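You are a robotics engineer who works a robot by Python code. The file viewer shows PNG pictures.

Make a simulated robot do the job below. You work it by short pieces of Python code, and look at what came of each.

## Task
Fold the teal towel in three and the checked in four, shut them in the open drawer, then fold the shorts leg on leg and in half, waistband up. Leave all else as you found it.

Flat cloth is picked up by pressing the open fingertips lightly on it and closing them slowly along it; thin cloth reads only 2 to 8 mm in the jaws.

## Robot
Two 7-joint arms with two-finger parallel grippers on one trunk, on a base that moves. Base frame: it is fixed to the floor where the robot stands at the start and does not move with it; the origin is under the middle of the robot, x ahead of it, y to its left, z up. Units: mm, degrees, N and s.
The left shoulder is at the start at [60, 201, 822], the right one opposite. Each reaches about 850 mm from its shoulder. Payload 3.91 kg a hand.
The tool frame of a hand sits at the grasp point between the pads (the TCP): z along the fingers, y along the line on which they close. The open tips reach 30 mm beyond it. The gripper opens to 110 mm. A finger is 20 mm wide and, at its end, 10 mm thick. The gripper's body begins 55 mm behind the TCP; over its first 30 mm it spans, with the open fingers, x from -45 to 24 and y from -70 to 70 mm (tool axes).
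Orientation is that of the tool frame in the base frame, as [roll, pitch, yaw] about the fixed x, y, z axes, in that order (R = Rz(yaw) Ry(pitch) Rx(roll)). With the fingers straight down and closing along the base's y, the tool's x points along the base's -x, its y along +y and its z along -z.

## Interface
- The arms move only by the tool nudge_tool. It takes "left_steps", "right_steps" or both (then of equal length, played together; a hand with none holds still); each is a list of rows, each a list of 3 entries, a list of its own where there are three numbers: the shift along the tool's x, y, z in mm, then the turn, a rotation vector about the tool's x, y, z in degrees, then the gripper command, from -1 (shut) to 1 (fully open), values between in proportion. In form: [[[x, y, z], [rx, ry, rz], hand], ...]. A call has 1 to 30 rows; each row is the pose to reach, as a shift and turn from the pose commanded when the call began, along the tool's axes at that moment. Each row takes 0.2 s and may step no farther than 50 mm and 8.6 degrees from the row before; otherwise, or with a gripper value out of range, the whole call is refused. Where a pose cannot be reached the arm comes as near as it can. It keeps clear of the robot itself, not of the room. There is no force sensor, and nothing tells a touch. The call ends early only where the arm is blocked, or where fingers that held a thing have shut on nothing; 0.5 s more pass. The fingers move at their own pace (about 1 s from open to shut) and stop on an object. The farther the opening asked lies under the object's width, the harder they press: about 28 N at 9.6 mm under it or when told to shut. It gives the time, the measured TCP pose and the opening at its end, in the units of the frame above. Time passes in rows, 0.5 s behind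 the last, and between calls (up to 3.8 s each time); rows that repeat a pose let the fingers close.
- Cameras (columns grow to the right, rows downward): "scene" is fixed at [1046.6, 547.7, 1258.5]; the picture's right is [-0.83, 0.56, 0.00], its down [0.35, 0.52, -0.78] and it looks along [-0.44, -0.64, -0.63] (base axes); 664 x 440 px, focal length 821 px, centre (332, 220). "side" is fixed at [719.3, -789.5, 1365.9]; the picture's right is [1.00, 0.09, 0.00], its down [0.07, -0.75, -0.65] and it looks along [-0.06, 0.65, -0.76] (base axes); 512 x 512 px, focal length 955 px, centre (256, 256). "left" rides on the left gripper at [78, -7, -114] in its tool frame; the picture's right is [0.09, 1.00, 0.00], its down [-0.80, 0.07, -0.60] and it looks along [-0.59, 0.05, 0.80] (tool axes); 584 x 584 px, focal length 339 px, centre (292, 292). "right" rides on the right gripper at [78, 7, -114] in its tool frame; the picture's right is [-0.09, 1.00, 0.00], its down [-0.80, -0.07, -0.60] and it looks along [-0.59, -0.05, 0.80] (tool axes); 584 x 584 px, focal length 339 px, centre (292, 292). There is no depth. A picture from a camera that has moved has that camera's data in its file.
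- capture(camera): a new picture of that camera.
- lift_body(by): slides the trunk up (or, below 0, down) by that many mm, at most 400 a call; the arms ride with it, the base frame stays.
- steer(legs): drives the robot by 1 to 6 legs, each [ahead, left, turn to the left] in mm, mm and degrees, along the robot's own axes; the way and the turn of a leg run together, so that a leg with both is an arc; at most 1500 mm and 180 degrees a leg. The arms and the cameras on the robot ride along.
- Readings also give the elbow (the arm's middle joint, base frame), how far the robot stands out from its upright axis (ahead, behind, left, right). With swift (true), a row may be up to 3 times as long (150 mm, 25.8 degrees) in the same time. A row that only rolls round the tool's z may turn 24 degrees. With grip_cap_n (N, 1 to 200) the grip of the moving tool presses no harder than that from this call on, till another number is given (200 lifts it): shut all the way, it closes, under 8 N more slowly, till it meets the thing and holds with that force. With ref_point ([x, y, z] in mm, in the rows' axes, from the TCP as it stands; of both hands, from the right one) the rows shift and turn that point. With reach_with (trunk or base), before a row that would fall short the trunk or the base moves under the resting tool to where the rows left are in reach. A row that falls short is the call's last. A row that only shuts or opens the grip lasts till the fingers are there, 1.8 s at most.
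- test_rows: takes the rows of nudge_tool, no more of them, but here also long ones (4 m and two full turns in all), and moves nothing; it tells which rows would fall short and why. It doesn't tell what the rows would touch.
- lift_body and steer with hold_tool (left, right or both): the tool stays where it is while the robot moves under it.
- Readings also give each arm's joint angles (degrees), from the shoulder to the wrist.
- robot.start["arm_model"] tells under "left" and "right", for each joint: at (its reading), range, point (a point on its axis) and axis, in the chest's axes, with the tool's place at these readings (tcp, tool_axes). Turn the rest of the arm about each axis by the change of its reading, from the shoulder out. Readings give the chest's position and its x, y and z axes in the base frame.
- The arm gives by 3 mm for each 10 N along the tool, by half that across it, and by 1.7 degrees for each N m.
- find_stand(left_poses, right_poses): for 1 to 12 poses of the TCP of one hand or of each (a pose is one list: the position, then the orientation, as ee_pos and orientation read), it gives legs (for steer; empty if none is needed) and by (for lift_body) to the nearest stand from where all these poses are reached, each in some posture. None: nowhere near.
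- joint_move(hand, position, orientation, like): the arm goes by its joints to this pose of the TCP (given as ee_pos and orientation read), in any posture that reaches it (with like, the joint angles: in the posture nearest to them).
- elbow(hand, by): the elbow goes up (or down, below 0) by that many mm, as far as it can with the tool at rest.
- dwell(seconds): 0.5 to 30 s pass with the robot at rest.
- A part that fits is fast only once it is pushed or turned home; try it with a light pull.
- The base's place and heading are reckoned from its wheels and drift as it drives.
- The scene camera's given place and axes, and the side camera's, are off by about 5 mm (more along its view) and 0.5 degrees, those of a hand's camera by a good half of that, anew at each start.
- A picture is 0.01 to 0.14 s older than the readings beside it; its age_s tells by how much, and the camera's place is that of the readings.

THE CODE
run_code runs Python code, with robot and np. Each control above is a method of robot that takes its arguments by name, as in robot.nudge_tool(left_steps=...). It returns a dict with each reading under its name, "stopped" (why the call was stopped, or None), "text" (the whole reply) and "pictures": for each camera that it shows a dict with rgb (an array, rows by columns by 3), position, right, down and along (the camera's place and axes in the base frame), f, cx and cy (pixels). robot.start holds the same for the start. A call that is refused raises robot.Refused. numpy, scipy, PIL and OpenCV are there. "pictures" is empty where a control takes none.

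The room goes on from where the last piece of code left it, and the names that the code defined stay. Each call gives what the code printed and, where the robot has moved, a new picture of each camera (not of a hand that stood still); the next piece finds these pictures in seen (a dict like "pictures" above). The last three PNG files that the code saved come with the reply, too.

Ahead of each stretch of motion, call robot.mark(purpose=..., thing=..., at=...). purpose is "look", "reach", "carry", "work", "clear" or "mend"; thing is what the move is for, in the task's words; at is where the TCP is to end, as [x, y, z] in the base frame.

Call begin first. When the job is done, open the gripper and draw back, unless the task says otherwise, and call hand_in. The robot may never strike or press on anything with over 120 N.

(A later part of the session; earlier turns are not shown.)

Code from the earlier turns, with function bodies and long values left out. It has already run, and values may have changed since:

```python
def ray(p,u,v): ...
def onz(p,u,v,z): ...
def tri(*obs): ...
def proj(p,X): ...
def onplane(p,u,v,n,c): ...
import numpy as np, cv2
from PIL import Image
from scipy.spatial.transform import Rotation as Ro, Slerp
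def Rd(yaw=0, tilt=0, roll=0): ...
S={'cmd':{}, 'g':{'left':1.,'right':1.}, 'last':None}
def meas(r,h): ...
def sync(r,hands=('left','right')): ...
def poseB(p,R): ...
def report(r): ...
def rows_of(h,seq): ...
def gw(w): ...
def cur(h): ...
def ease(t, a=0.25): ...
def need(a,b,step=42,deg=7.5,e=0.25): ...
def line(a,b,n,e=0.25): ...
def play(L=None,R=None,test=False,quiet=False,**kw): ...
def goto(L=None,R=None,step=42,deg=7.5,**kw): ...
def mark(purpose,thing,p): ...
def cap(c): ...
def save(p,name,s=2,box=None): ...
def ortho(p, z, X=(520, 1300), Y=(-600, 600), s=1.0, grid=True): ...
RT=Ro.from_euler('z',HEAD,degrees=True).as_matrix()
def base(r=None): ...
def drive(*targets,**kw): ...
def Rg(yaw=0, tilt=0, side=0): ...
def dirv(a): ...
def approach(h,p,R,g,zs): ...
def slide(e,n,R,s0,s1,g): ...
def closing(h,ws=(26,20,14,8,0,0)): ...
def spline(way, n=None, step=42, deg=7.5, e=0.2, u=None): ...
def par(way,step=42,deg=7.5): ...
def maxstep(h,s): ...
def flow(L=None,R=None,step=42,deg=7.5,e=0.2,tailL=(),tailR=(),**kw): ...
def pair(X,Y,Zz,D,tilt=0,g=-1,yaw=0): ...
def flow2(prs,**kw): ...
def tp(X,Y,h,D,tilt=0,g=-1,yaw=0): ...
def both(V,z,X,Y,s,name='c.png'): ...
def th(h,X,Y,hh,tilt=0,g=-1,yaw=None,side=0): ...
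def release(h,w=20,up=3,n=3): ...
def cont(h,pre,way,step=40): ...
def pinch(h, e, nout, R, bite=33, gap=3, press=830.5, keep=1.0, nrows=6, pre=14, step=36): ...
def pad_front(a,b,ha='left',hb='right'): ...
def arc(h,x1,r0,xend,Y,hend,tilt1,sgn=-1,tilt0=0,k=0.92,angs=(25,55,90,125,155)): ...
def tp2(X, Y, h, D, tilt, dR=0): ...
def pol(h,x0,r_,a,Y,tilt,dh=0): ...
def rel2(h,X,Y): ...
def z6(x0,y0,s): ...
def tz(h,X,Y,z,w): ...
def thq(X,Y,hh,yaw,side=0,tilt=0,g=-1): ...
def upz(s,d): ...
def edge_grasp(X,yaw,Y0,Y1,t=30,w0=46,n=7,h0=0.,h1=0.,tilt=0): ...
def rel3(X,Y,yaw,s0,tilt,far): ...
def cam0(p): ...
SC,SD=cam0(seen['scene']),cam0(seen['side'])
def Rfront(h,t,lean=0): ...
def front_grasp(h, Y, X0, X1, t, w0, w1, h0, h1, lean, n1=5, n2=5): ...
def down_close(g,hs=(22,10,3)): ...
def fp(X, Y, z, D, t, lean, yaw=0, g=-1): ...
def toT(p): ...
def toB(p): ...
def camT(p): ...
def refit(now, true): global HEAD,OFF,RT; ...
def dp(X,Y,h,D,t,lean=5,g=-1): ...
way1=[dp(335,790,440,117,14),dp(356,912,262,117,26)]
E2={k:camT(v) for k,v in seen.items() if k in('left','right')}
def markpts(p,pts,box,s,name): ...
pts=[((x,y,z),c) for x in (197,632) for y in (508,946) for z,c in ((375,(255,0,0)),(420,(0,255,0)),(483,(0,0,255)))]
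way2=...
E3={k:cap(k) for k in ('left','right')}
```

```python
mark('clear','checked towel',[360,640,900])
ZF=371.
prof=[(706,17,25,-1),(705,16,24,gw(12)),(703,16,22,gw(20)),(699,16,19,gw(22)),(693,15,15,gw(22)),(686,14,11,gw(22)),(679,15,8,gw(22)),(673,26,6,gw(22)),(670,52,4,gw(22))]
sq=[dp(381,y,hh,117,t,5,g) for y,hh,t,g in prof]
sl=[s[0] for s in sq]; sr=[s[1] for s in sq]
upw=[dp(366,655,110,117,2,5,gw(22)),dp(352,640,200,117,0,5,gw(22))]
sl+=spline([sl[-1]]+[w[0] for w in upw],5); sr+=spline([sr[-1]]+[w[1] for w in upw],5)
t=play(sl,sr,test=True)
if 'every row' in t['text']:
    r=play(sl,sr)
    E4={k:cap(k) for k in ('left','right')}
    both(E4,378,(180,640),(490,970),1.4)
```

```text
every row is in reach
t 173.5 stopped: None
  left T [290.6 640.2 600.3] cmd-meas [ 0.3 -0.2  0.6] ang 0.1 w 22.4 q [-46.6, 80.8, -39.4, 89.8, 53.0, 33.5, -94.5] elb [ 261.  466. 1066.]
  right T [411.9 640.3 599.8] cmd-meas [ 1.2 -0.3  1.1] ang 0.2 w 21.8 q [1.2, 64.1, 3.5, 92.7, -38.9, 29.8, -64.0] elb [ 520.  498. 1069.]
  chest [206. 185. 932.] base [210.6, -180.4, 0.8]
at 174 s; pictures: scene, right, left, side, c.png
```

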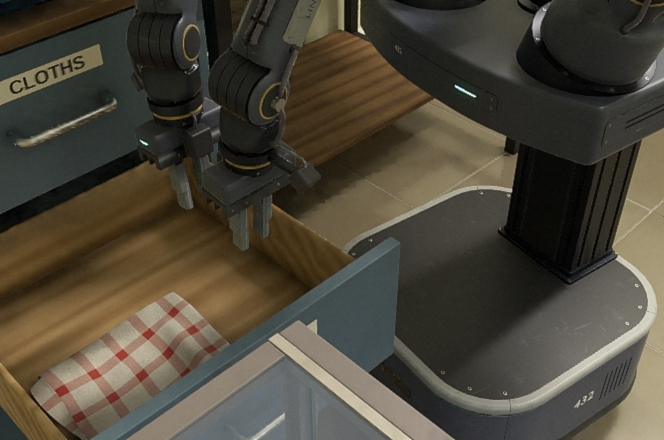

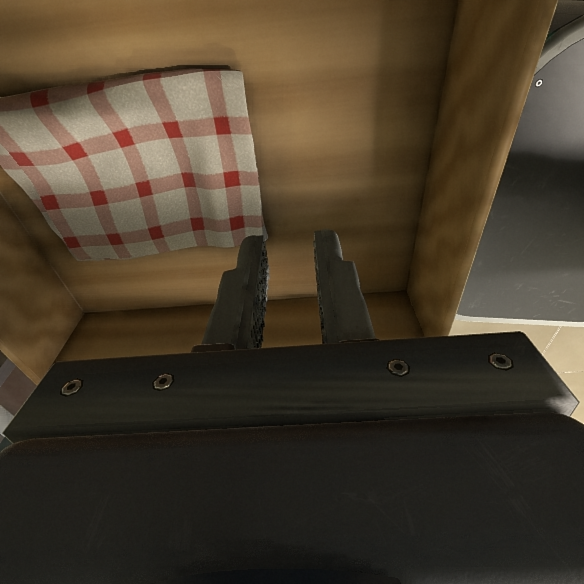

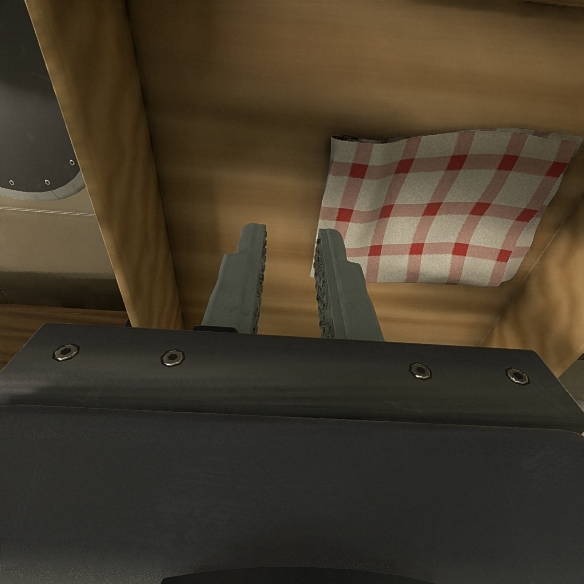

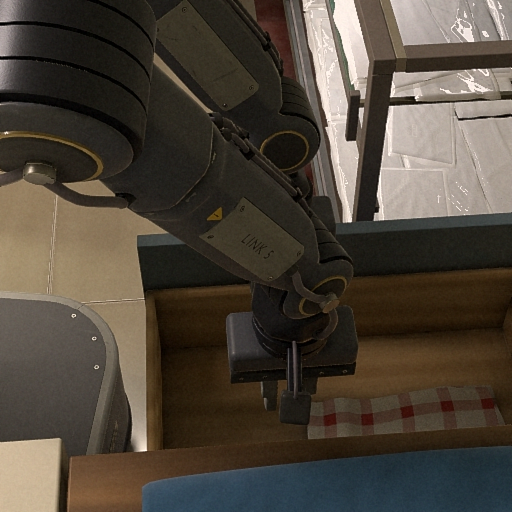

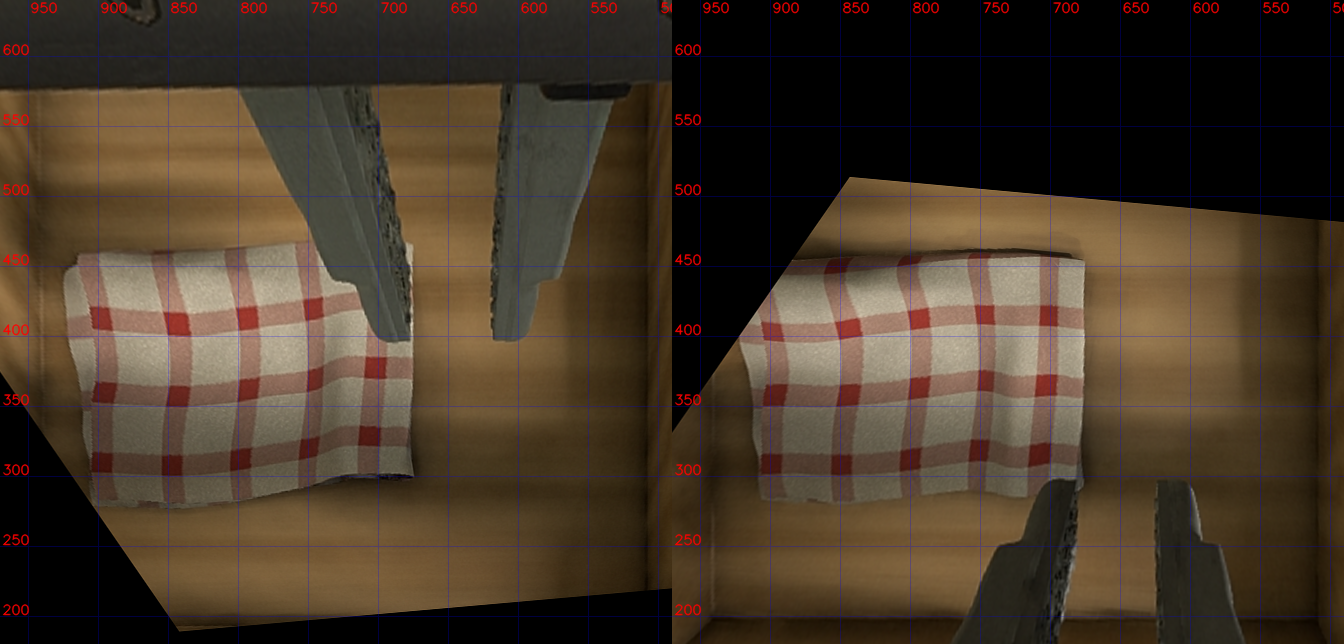

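```python
bx,by,bh=base()
def rel(ahead,left): return np.array([bx,by,0])+dirv(bh)*ahead+dirv(bh+90)*left
c=rel(450,0)
mark('reach','teal towel',[590,-67,930])
r=flow2([fp(325,636,660,140,4,4,87,gw(40)),fp(c[0],c[1],745,160,14,0,bh,gw(70))])
r=robot.lift_body(by=170); sync(r)
r=drive((135,-67,0))
rawT=dict(seen)
```

```text
rows 7
t 175.4 stopped: None
  left T [197.  631.5 773.3] cmd-meas [0.7 0.5 0.8] ang 0.2 w 70.2 q [-63.0, 53.5, -56.6, 114.5, 41.5, 28.6, -106.1] elb [ 194.  371. 1204.]
  right T [354.9 605.8 773.1] cmd-meas [ 0.5 -0.7  1. ] ang 0.2 w 70.0 q [-25.7, 37.5, -5.0, 113.5, -43.6, 30.3, -32.3] elb [ 453.  389. 1214.]
  chest [205. 184. 932.] base [210.7, -180.4, 0.8]
legs [[-230.4 -159.9  -80.3]]
t 181.9 stopped: None
  left T [584.2  -9.  942.6] cmd-meas [0. 0. 0.] ang 0.0 w 70.2 q [-62.9, 53.6, -56.6, 114.3, 41.5, 28.7, -106.0] elb [ 324.  -29. 1373.]
  right T [ 572.  -167.3  943.2] cmd-meas [0. 0. 0.] ang 0.0 w 70.0 q [-26.4, 37.5, -5.6, 113.8, -43.8, 29.9, -31.9] elb [ 365. -284. 1385.]
  chest [ 139.  -58. 1102.] base [-38.7, -157.0, -84.0]
base T [133.8 -58.8  -4.5] out [490.0, 290.0, 300.0, 300.0]
at 182 s; pictures: scene, right, left, side
```

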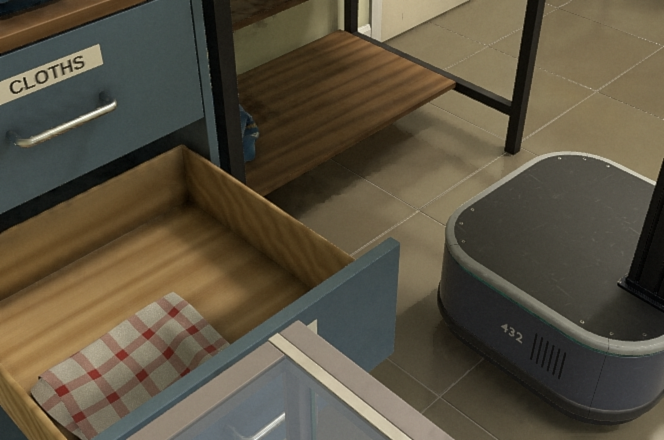

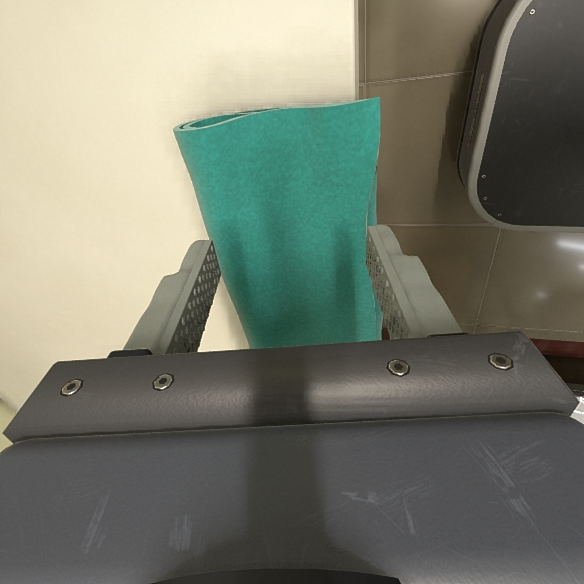

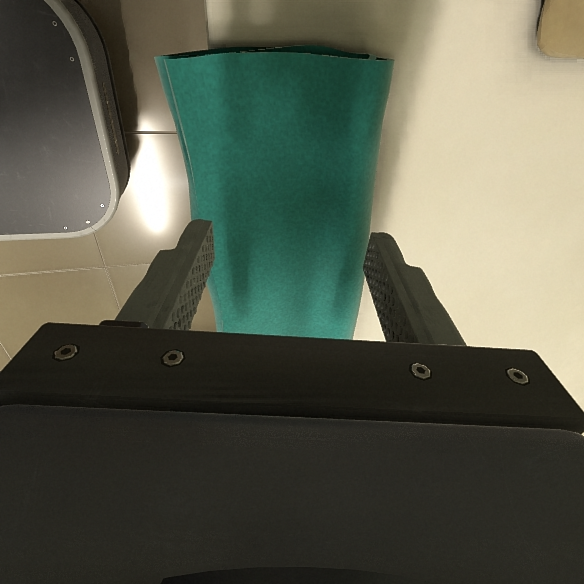

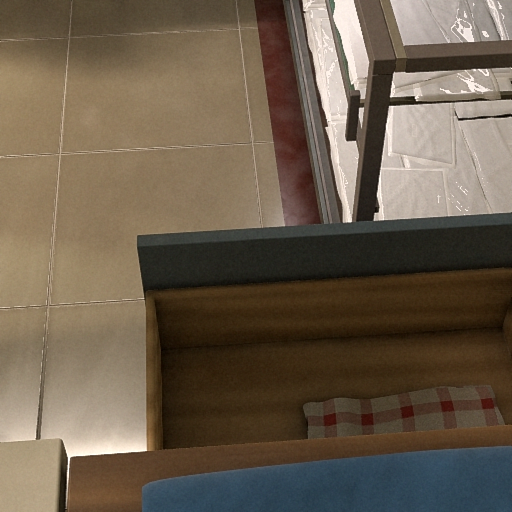

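```python
rawT=dict(seen); F1={k:camT(v) for k,v in rawT.items() if k in ('left','right')}
save(F1['left'],'a.png',4,(130,0,410,130)); save(F1['right'],'b.png',4,(160,0,420,150))
both(F1,806,(520,760),(-300,130),1.6)
print(F1['left']['position'],F1['right']['position'])
for uv in ((205,1),(209,46)): print(onz(F1['left'],*uv,801),onz(F1['left'],*uv,779))
for uv in ((359,1),(360,97)): print(onz(F1['right'],*uv,801),onz(F1['right'],*uv,779))
```

```text
[ 556.2   71.2 1050.9] [ 531.2 -242.6 1052.5]
[568.8  83.7 801. ] [569.9  84.8 779. ]
[568.3  63.6 801. ] [569.3  63.  779. ]
[ 553.2 -259.   801. ] [ 555.2 -260.4  779. ]
[ 554.9 -211.8  801. ] [ 556.9 -209.1  779. ]
at 182 s; pictures: a.png, b.png, c.png
```

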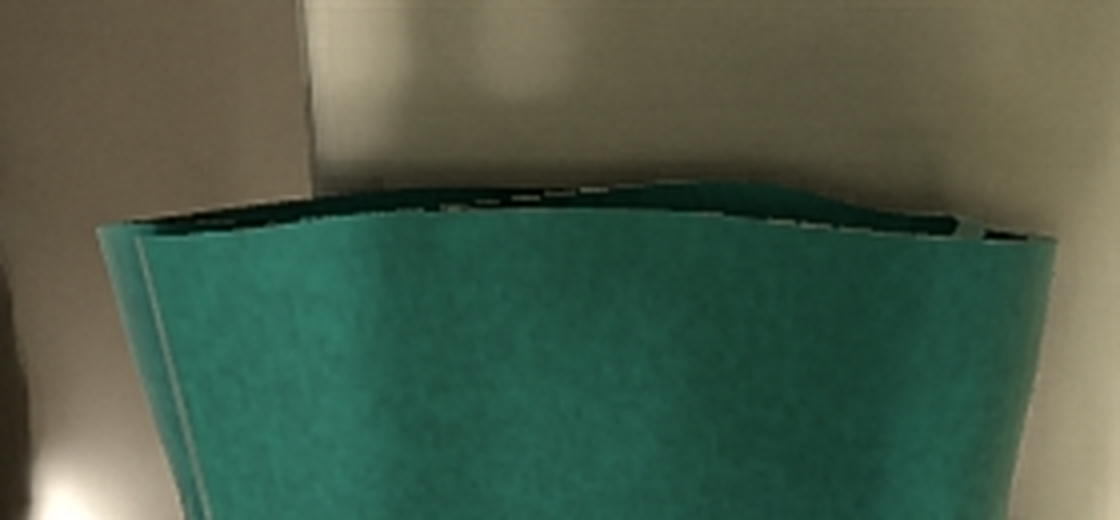

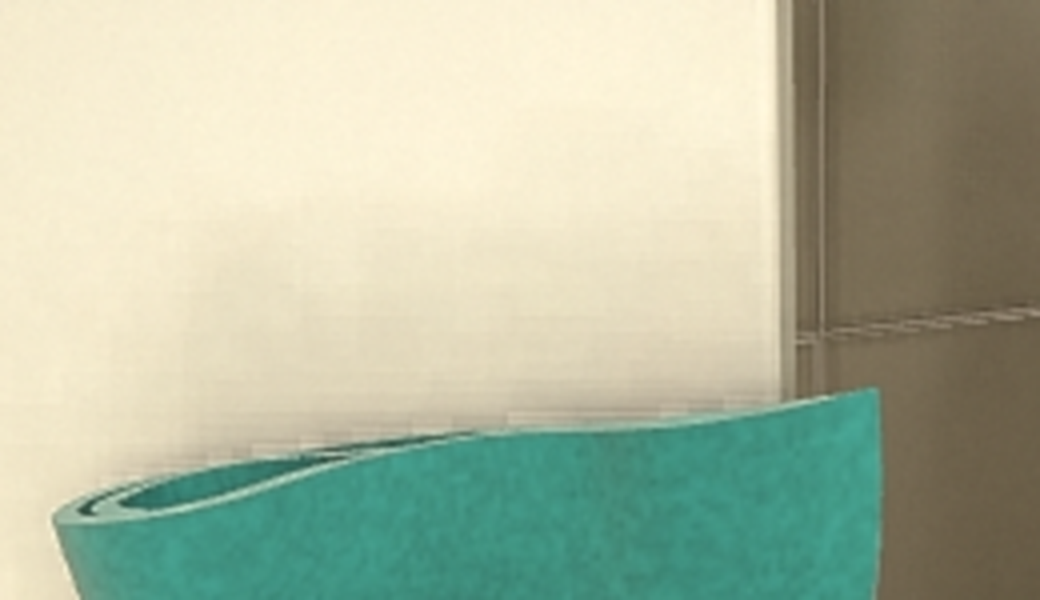

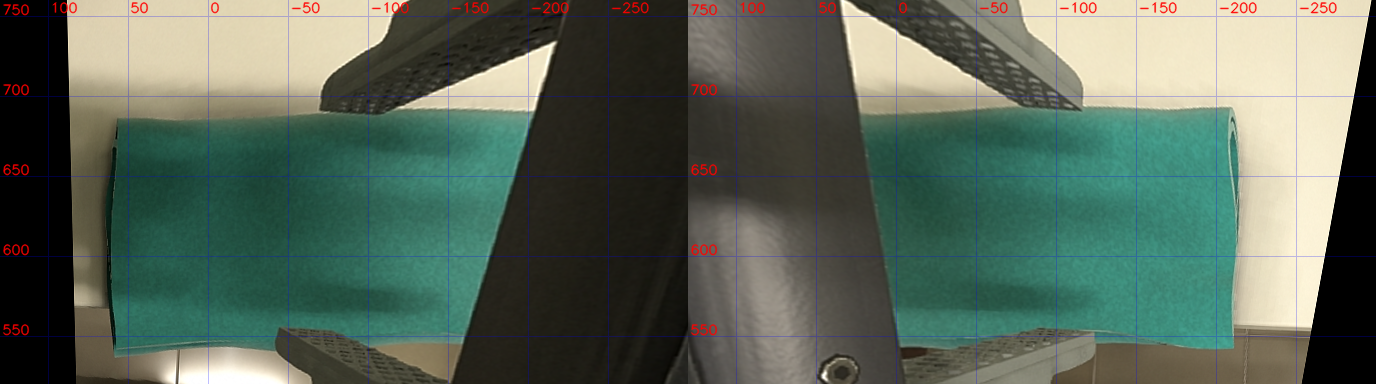

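```python
refit([(569.7,84),(555.2,-260)],[(577,94),(577,-250.3)])
F1={k:camT(v) for k,v in rawT.items() if k in ('left','right')}
print([onz(F1['left'],*uv,808) for uv in ((155,57),(188,170),(217,330),(394,60))],[onz(F1['right'],*uv,808) for uv in ((380,97),(376,170),(381,335),(173,128))])
def front_grasp(h,Y,X0,X1,t,w0,w1,h0,h1,lean,n1=5,n2=5,wmin=5):
    R=Rfront(h,t,lean); u=R[:,1]*np.sign(R[0,1]); out=[]
    for i in range(n1+n2+1):
        if i<=n1: s=ease(i/n1,0.2); w=w0+(w1-w0)*s; x=X0+(X1+4-X0)*s; hh=h0
        else: s=(i-n1)/n2; w=w1*(1-s); x=X1+4*(1-min(1,2*s)); hh=h0+(h1-h0)*s
        out.append((np.array([x,Y,801+hh])-u*max(w,wmin)/2-30*R[:,2],R,gw(w)))
    return out
gL=front_grasp('left',12,592,578,33,66,50,8.5,11,0,n1=3,n2=6,wmin=8); gR=front_grasp('right',-146,600,578,33,66,50,8.5,11,0,n1=3,n2=6,wmin=8)
t=flow([upz(gL[0],40),gL[0],gL[-1]],[upz(gR[0],40),gR[0],gR[-1]],test=True)
if 'every row' in t['text']:
    mark('reach','teal towel',[558,-146,834])
    r=flow([upz(gL[0],40)],[upz(gR[0],40)],step=30)
    F2={k:cap(k) for k in ('left','right')}
```

```text
HEAD -81.94 OFF [2.6 6.7 0. ] res [array([0., 0.]), array([ 0., -0.])]
[array([545.9,  67.4, 808. ]), array([555.8,   4.6, 808. ]), array([ 563.3, -145.3,  808. ]), array([693.4,  71.9, 808. ])] [array([ 561.9, -201.9,  808. ]), array([ 563.3, -157.6,  808. ]), array([555.2,  -1.9, 808. ]), array([ 711. , -195.4,  808. ])]
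rows 6
every row is in reach
rows 5
t 184.6 stopped: None
  left T [547.8  11.5 857.3] cmd-meas [ 0.1  0.5 -0.6] ang 0.3 w 67.1 q [-23.7, 53.1, -3.4, 133.3, 42.9, -41.1, -113.2] elb [ 464.   92. 1330.]
  right T [ 555.3 -145.8  856.9] cmd-meas [ 0.6 -0.2 -0.2] ang 0.3 w 67.1 q [-74.6, 81.6, -56.0, 129.5, -36.6, -30.7, -2.3] elb [ 302.   14. 1259.]
  chest [ 153.  -65. 1102.] base [-38.7, -157.1, -84.0]
at 185 s; pictures: scene, right, left, side
```

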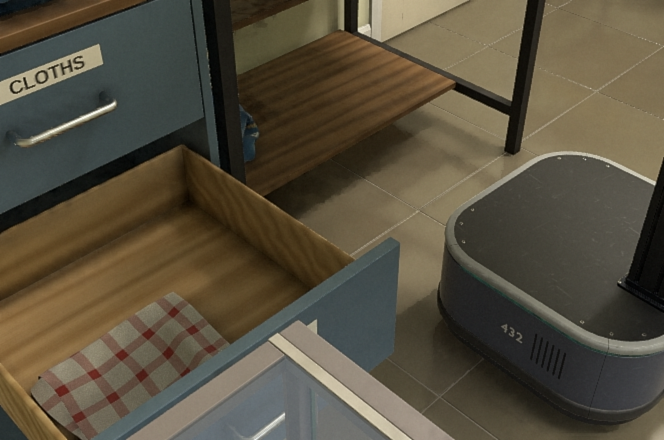

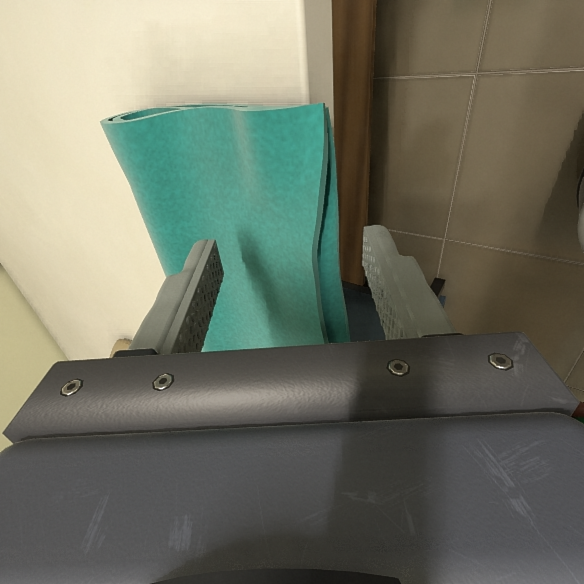

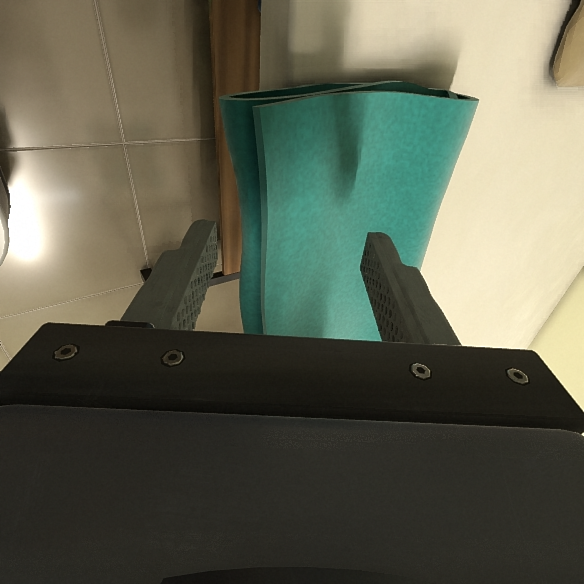

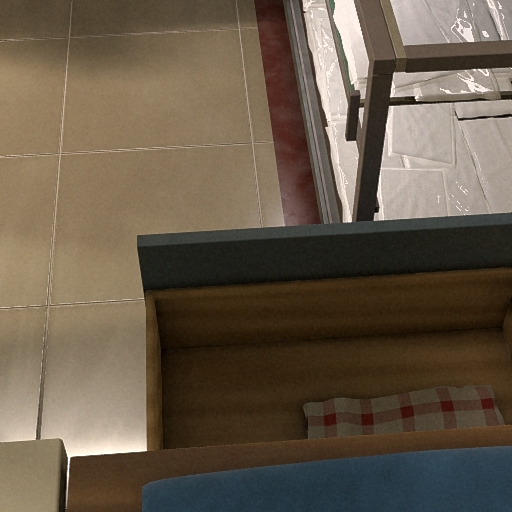

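```python
for z in (812,820):
    print(z,[onz(F2['left'],*uv,z) for uv in ((261,170),(265,215))],[onz(F2['right'],*uv,z) for uv in ((324,165),(318,215))])
print('nose',[onz(F2['left'],*uv,803) for uv in ((235,170),(243,215))],[onz(F2['right'],*uv,803) for uv in ((334,165),(338,215))])
print('table edge top',onz(F2['left'],283,20,801),onz(F2['right'],305,20,801))
print(tri((F2['left'],253,107),(F1['left'],164,59)))
```

```text
812 [array([557.2,  41.2, 812. ]), array([560.2,  18.9, 812. ])] [array([ 563.7, -178.2,  812. ]), array([ 568.1, -153.4,  812. ])]
820 [array([552.7,  44.1, 820. ]), array([555.5,  23. , 820. ])] [array([ 559.2, -180.8,  820. ]), array([ 563.4, -157.5,  820. ])]
nose [array([548.6,  39.3, 803. ]), array([552.6,  16.4, 803. ])] [array([ 563.4, -175.6,  803. ]), array([ 561.6, -150.7,  803. ])]
table edge top [571.4  95.6 801. ] [ 576.1 -230.4  801. ]
(array([551. ,  67.1, 815.1]), [0.1, 0.1])
at 185 s; pictures: none, as the robot has not moved
```

```python
sl,sr=down_close(gL,(27,14,5)),down_close(gR,(27,14,5))
r=play(sl,sr)
F3={k:cap(k) for k in ('left','right')}
save(F3['right'],'a.png',4,(130,90,400,345));save(F3['left'],'b.png',4,(200,80,480,345))
```

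```text
t 188.9 stopped: None
  left T [557.2  11.9 835.7] cmd-meas [ 1.1  0.1 -0.7] ang 0.3 w 7.3 q [-4.7, 58.8, 13.3, 130.5, 44.0, -52.6, -126.6] elb [ 507.  161. 1275.]
  right T [ 556.9 -146.3  835.1] cmd-meas [ 1.4  0.3 -0.1] ang 0.4 w 5.3 q [-72.9, 86.2, -54.4, 128.0, -32.6, -33.4, -3.8] elb [ 314.   22. 1234.]
  chest [ 152.  -65. 1102.] base [-38.6, -157.0, -84.0]
at 189 s; pictures: scene, right, left, side, a.png, b.png
```

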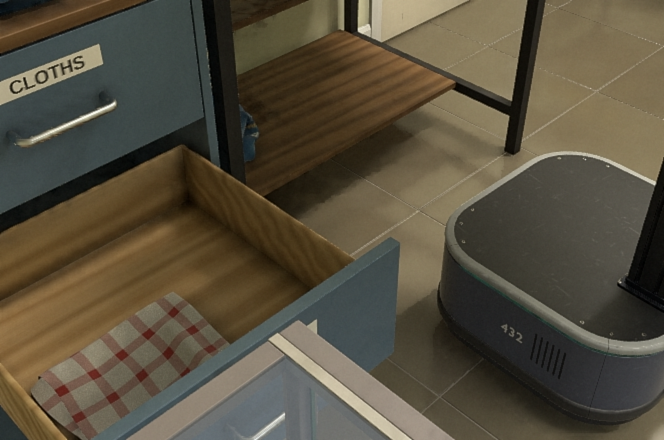

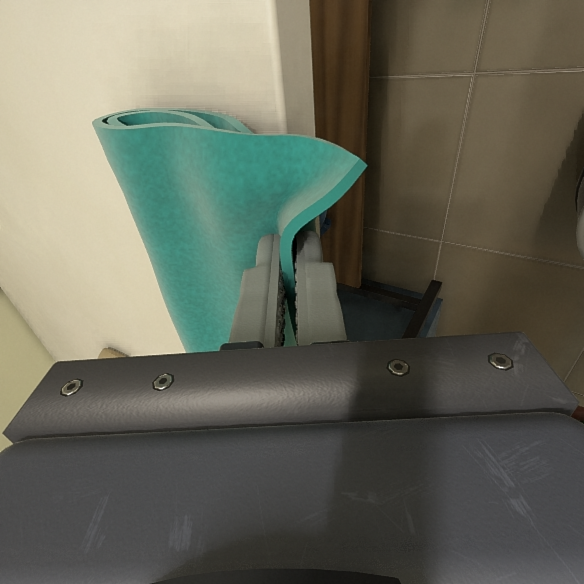

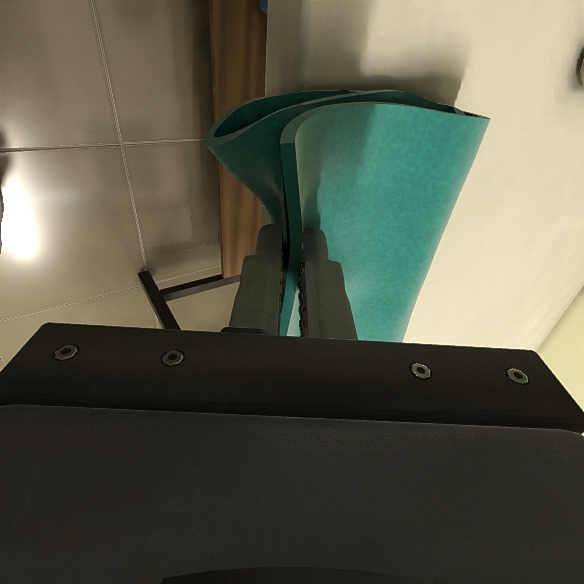

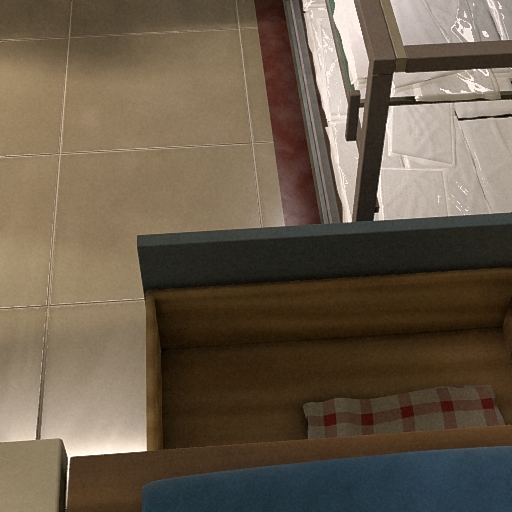

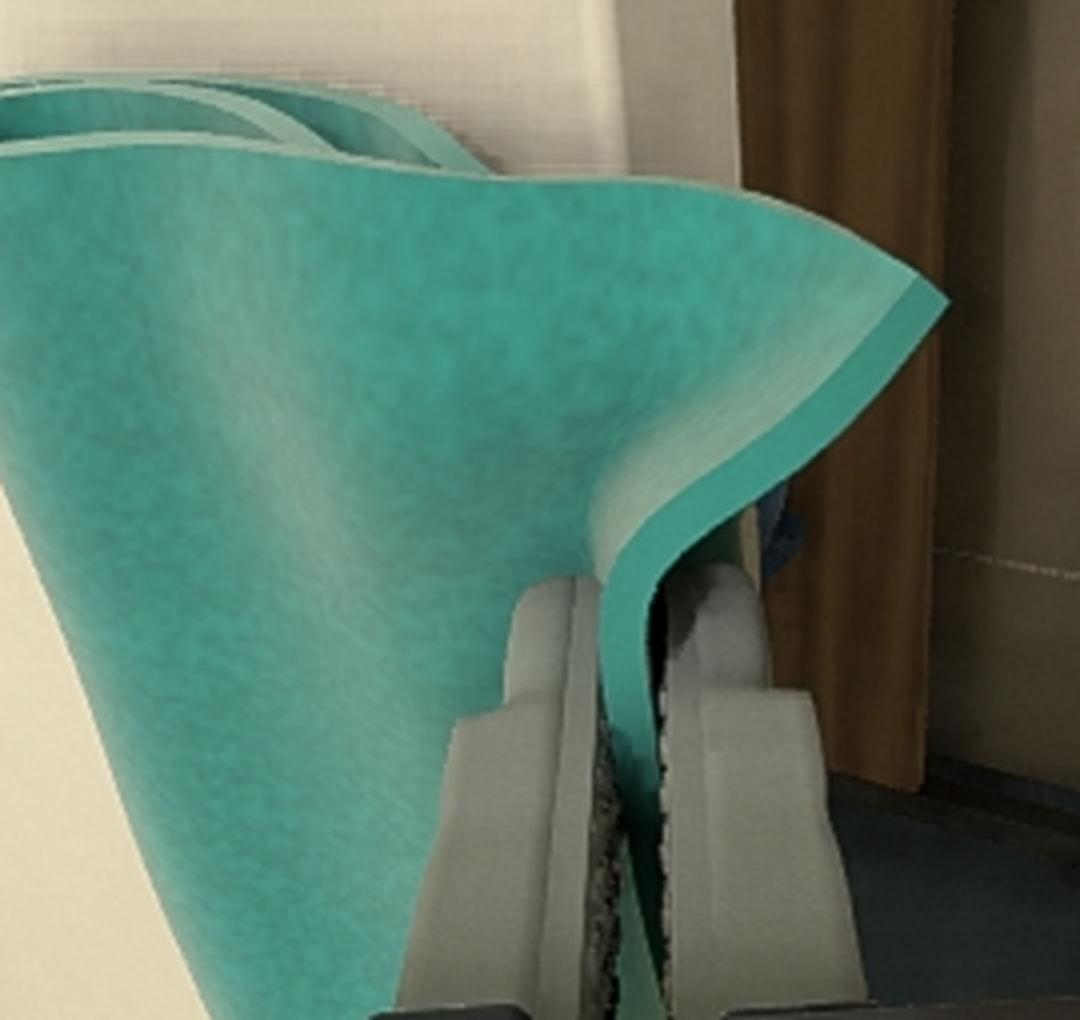

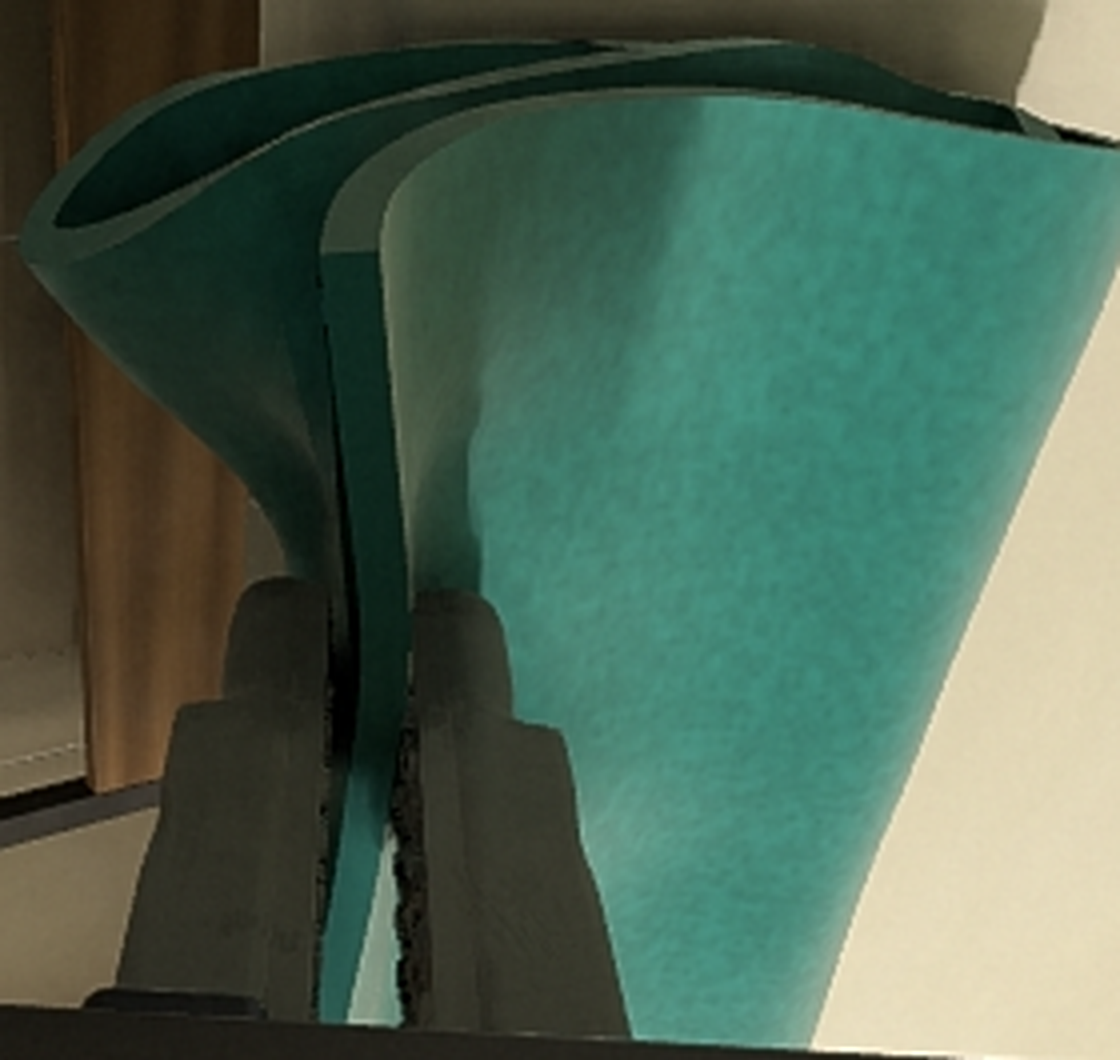

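```python
mark('carry','teal towel',[380,640,420])
r=flow2([fp(583,-67,838,158,24,0),fp(600,-67,872,158,14,0)],step=24)
F4={k:cap(k) for k in ('left','right')}
save(F4['right'],'a.png',4,(130,60,400,345));save(F4['left'],'b.png',4,(200,60,480,345))
```

```text
rows 5
t 190.6 stopped: None
  left T [582.7  11.4 887.2] cmd-meas [10.1  0.6 13.9] ang 4.4 w 6.8 q [-4.9, 44.9, 15.6, 120.7, 90.7, -34.8, -172.0] elb [ 458.  188. 1333.]
  right T [ 586.7 -146.6  894.1] cmd-meas [6.  0.6 7. ] ang 2.4 w 5.1 q [-25.4, 45.1, -5.2, 115.8, -64.0, 22.5, -12.3] elb [ 420. -262. 1361.]
  chest [ 153.  -66. 1101.] base [-38.6, -157.0, -84.0]
at 191 s; pictures: scene, right, left, side, a.png, b.png
```

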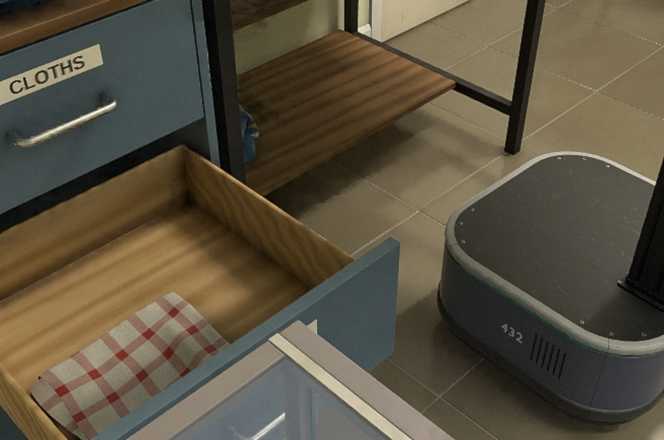

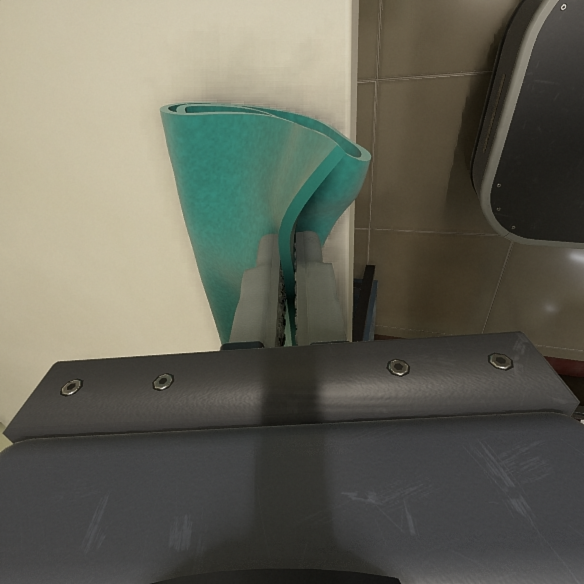

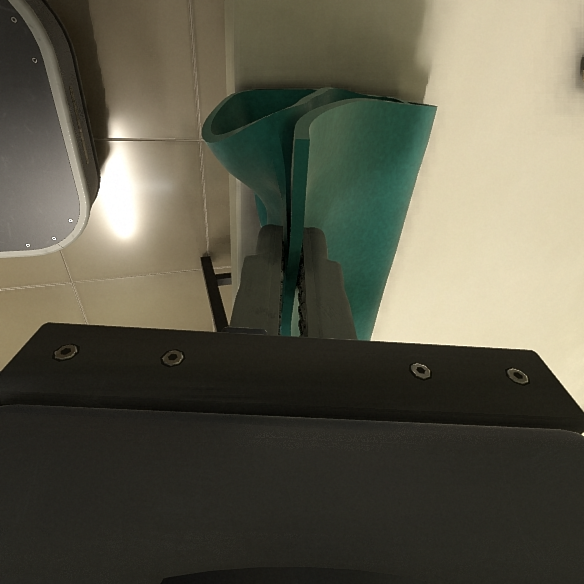

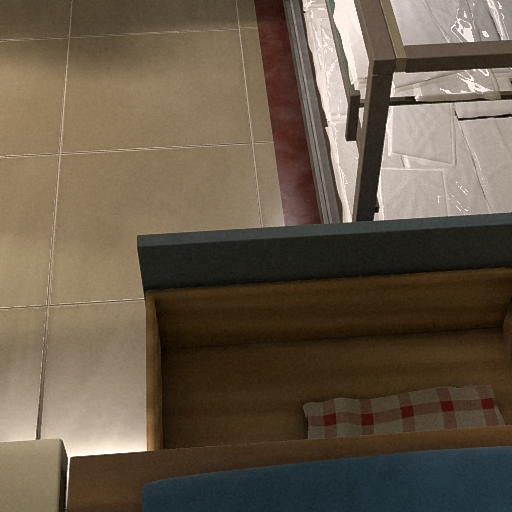

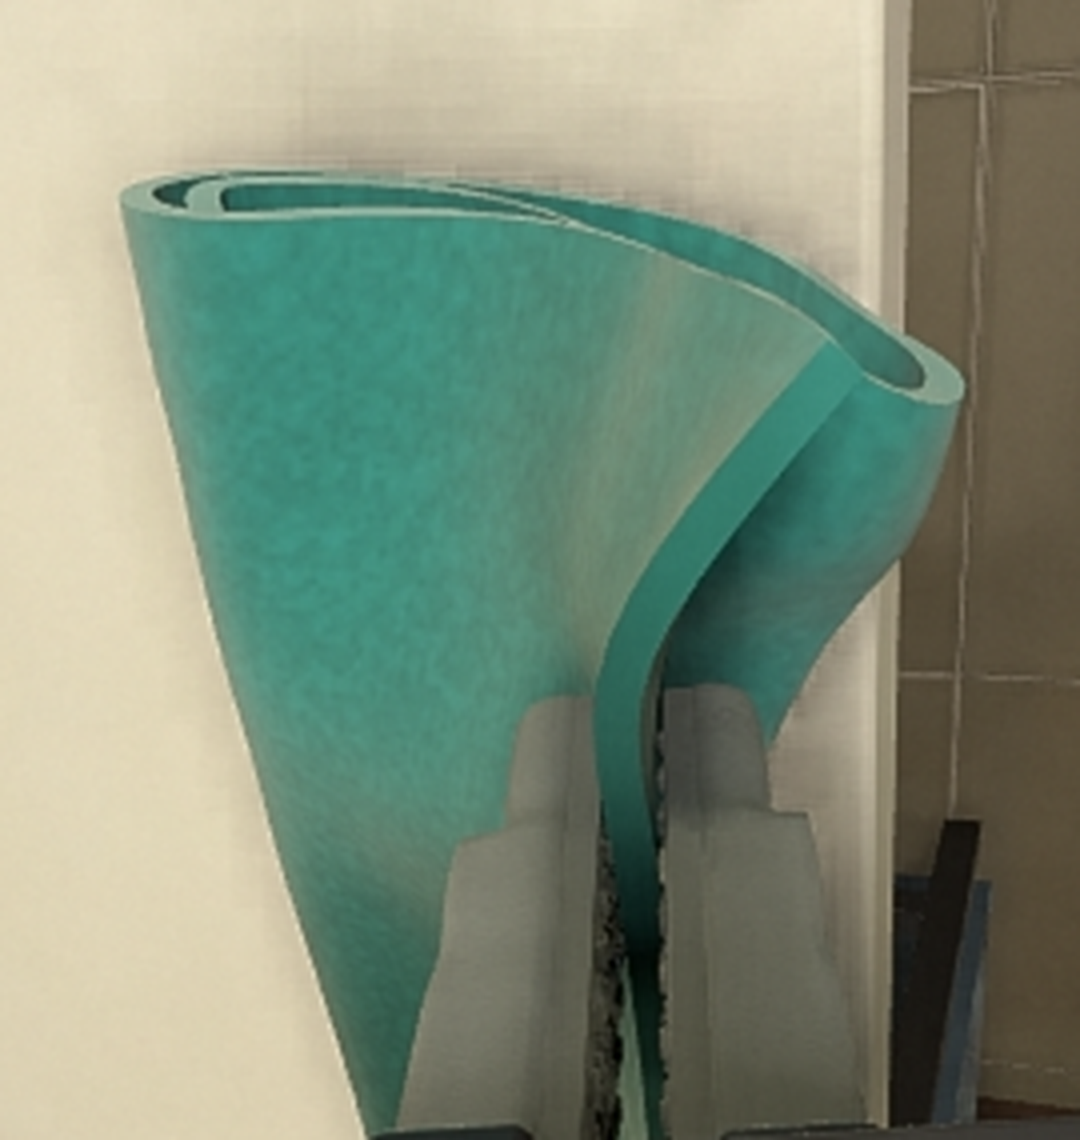

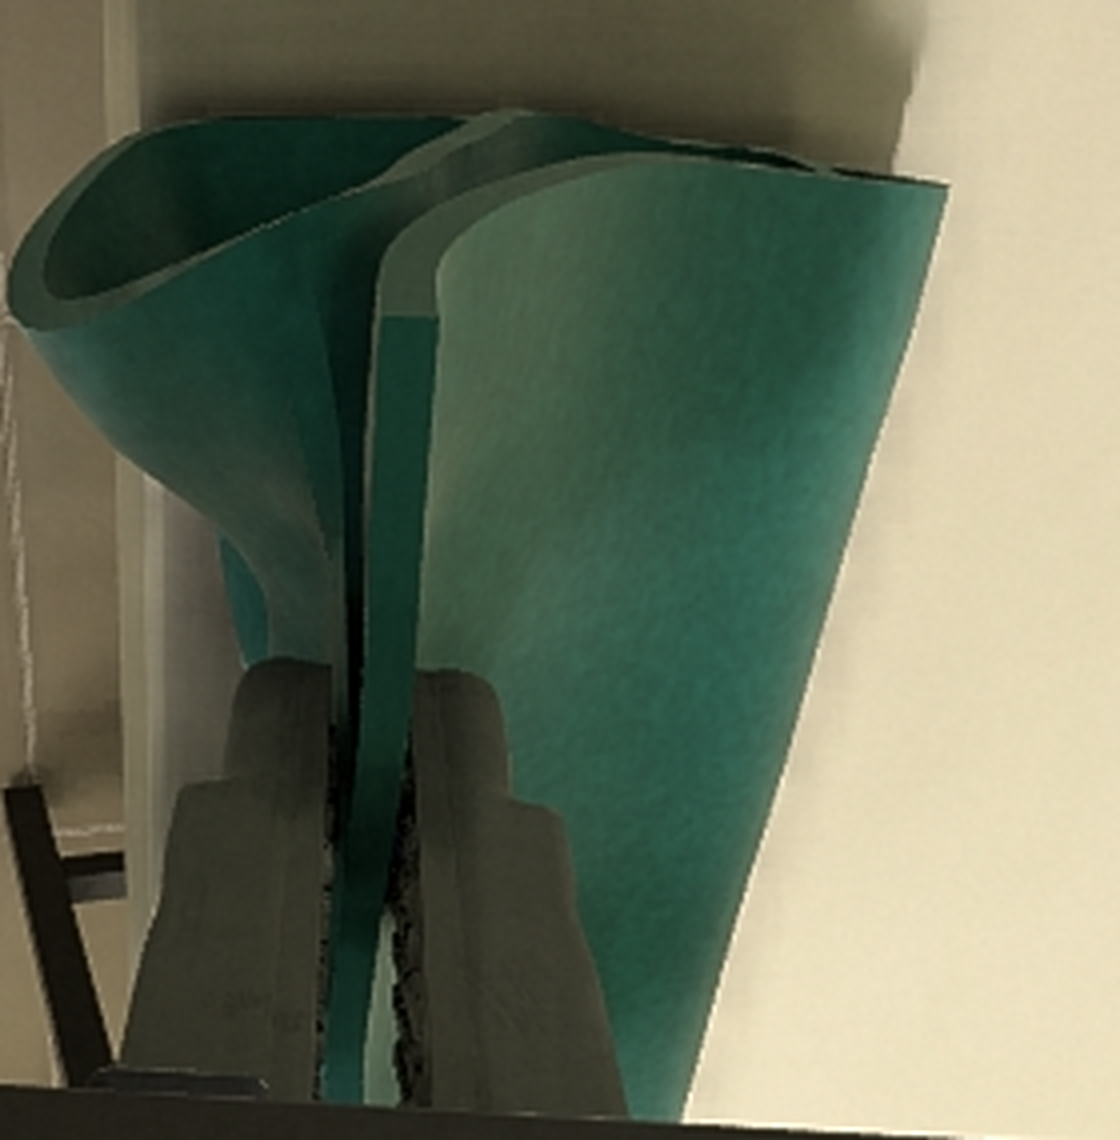

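```python
print(r['text'][:700])
for nm,F,ul,ur in (('F2',F2,(478,99),(102,121)),('F3',F3,(489,119),(93,123)),('F4',F4,(437,106),(160,109))):
    print(nm,onz(F['left'],*ul,815),onz(F['right'],*ur,815))
print('left nose end',tri((F3['left'],206,141),(F4['left'],202,136)))
```

```text
time: 190.6
left_ee_pos: [100.0, -576.9, 887.2]
left_orientation: [161.6, 0.0, 8.0]
left_width: 6.8
left_joint angles: [-4.9, 44.9, 15.6, 120.7, 90.7, -34.8, -172.0]
left_elbow: [257.0, -429.0, 1333.0]
left hand out of reach, approached as far as the arm can: row 4 (row 4: joint 7 at its end (1 is at the shoulder); short by 8.0 mm and 2.0 degrees)
right_ee_pos: [-55.9, -603.1, 894.1]
right_orientation: [-163.6, -0.1, -172.0]
right_width: 5.1
right_joint angles: [-25.4, 45.1, -5.2, 115.8, -64.0, 22.5, -12.3]
right_elbow: [-194.0, -454.0, 1361.0]
left joints allow a turn about the tool's z of: [0.0, -340.0]
right joints allow a turn about the tool's z of: [300.0, -170.0]
trunk travel left (dow
F2 [703.5  70.4 815. ] [ 723.6 -194.4  815. ]
F3 [693.4  64.6 815. ] [ 695.7 -197.7  815. ]
F4 [687.5  67.2 815. ] [ 683.6 -200.7  815. ]
left nose end (array([567.5,  32.6, 721. ]), [4.4, 4.4])
at 191 s; pictures: none, as the robot has not moved
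```

```python
sync(r)
AM=robot.start['arm_model']
def fk(h,q):
    m=AM[h]; T=np.eye(4); pts=[]
    for i in range(7):
        a=np.array(m['axis'][i]); a/=np.linalg.norm(a); p=np.array(m['point'][i])
        pts.append((T@np.r_[p,1])[:3])
        Rr=Ro.from_rotvec(a*np.radians(q[i]-m['at'][i])).as_matrix(); Ti=np.eye(4); Ti[:3,:3]=Rr; Ti[:3,3]=p-Rr@p; T=T@Ti
    return (T@np.r_[m['tcp'],1])[:3], T[:3,:3]@np.array(m['tool_axes']).T, pts
def chest(r=None):
    r=r or S['last']; return toT(r['chest position']), RT.T@np.array(r['chest axes']).T
def fkT(h,q):
    c,A=chest(); p,R,pts=fk(h,q); return c+A@p,A@R,[c+A@x for x in pts]
q0=np.array(r['left_joint angles']); print(fkT('left',q0)[0],meas(r,'left')[0],fkT('left',q0)[2][3])
from scipy.optimize import least_squares
def ik(h,p,R,q0,q3=None,w=0.0):
    def f(q):
        a,B,_=fkT(h,q); e=np.r_[a-p,Ro.from_matrix(B@R.T).as_rotvec(degrees=True)*3]
        return np.r_[e,(q[2]-q3)*3] if q3 is not None else np.r_[e,w*(q-q0)]
    s=least_squares(f,q0); return s.x,np.abs(s.fun[:6]).max()
p,R=fkT('left',q0)[:2]; q=q0.copy()
for q3 in range(15,-70,-8):
    q,e=ik('left',p,R,q,q3); print(q.round(0),round(e,1),fkT('left',q)[2][3].round())
```

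```text
[581.   11.4 888.5] [582.7  11.4 887.2] [ 458.   188.6 1333.4]
[  -5.   45.   15.  121.   91.  -34. -172.] 0.0 [ 457.  187. 1334.]
[ -12.   44.    7.  121.   94.  -29. -172.] 0.0 [ 448.  163. 1347.]
[ -19.   44.   -1.  121.   97.  -24. -173.] 0.0 [ 439.  139. 1357.]
[ -26.   44.   -9.  121.  102.  -19. -176.] 0.0 [ 429.  114. 1365.]
[ -32.   45.  -17.  121.  109.  -14. -181.] 0.0 [ 419.   88. 1369.]
[ -39.   47.  -25.  121.  123.   -9. -193.] 0.0 [ 408.   61. 1371.]
[ -45.   50.  -33.  121.  165.   -5. -232.] 0.0 [ 395.   30. 1370.]
[ -52.   53.  -41.  121.  227.   -8. -291.] 0.0 [ 381.   -2. 1364.]
[ -58.   58.  -49.  121.  251.  -14. -312.] 0.0 [ 366.  -38. 1352.]
[ -63.   65.  -57.  121.  262.  -23. -318.] 0.0 [ 349.  -77. 1331.]
[ -68.   73.  -65.  121.  268.  -33. -320.] 0.0 [ 330. -117. 1298.]
at 191 s; pictures: none, as the robot has not moved
```

```python
import io,contextlib
def tst(prs,**kw):
    with contextlib.redirect_stdout(io.StringIO()): t=flow2(prs,test=True,**kw)
    return t['text'][:150]
end=fp(620,-67,1000,158,0,0)
c={'direct':[fp(610,-67,930,158,8,0),end],
 'tilt30':[fp(605,-67,900,158,32,0),fp(615,-67,950,158,20,0),end],
 'tilt40':[fp(610,-67,920,158,42,0),fp(620,-67,970,158,25,0),end],
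 'yaw-20':[fp(610,-67,920,158,36,0,-20),fp(620,-67,970,158,22,0,-20),end],
 'yaw-35':[fp(610,-67,930,158,38,0,-35),fp(620,-67,980,158,20,0,-35),end],
 'left':[fp(610,-10,930,158,38,0),fp(620,40,980,158,22,0),fp(620,40,1000,158,0,0)],
 'leftyaw':[fp(610,-20,930,158,38,0,-20),fp(620,10,980,158,22,0,-20),fp(620,0,1000,158,0,0)],
 'keep45':[fp(610,-67,930,158,42,0),fp(620,-67,1000,158,50,0)],
}
for k,v in c.items(): print(k,tst(v,step=24,deg=5))
```

```text
direct left hand would fall short: row 1, 2, 3, 4, 5, 6, 7, 8 (row 1: joint 7 at its end (1 is at the shoulder); short by 7.0 mm and 1.0 degrees; another pos
tilt30 left hand would fall short: row 7, 8, 9, 10, 11, 12, 13 (row 7: joint 7 at its end (1 is at the shoulder); short by 23.0 mm and 5.0 degrees; another p
tilt40 left hand would fall short: row 10, 11, 12, 13, 14, 15, 16, 17, 18 (row 10: joint 7 at its end (1 is at the shoulder); short by 5.0 mm and 1.0 degrees
yaw-20 left hand would fall short: row 9 (row 9: joint 7 at its end (1 is at the shoulder); short by 6.0 mm and 2.0 degrees; another posture of the arm reach
yaw-35 every row is in reach
left left hand would fall short: row 8 (row 8: joint 7 at its end (1 is at the shoulder); short by 12.0 mm and 2.0 degrees; another posture of the arm reac
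leftyaw every row is in reach
keep45 every row is in reach
at 191 s; pictures: scene, side
```

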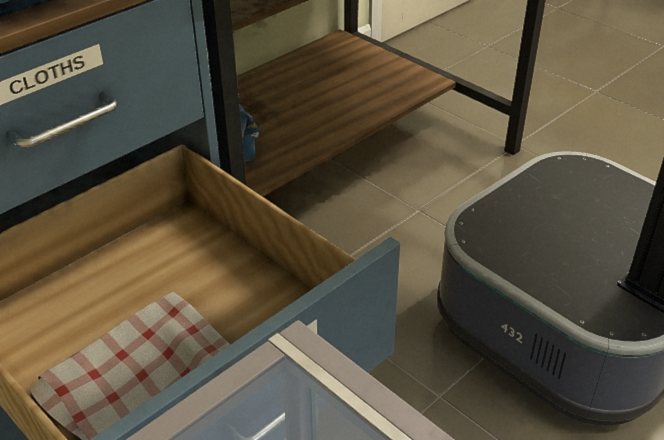

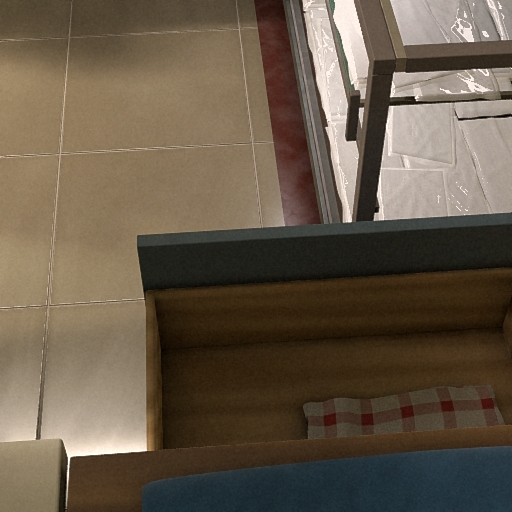

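```python
way=[fp(612,-55,925,158,36,0,-5),fp(618,-5,965,158,34,0,-22),fp(620,12,990,158,20,0,-22),fp(618,5,1005,158,0,0,-8)]
print(tst(way,step=24,deg=5))
if 'every row' not in tst(way,step=24,deg=5): way=c['leftyaw']; print('fallback')
r=flow2(way,step=24,deg=5); print('short' in r['text'])
```

```text
every row is in reach
rows 20
t 195.1 stopped: None
  left T [ 629.3   83.5 1035.3] cmd-meas [-0.3 -0.3 -0.3] ang 0.2 w 6.6 q [-56.9, 52.8, -74.8, 96.3, 34.0, 65.2, -118.2] elb [ 360.  -14. 1372.]
  right T [ 607.4  -73.1 1033.9] cmd-meas [-0.4 -0.1  1.1] ang 0.4 w 4.4 q [-26.2, 41.5, 8.3, 88.0, -24.5, 64.5, -38.0] elb [ 404. -270. 1374.]
  chest [ 153.  -66. 1102.] base [-38.7, -157.1, -84.0]
False
at 196 s; pictures: scene, right, left, side
```

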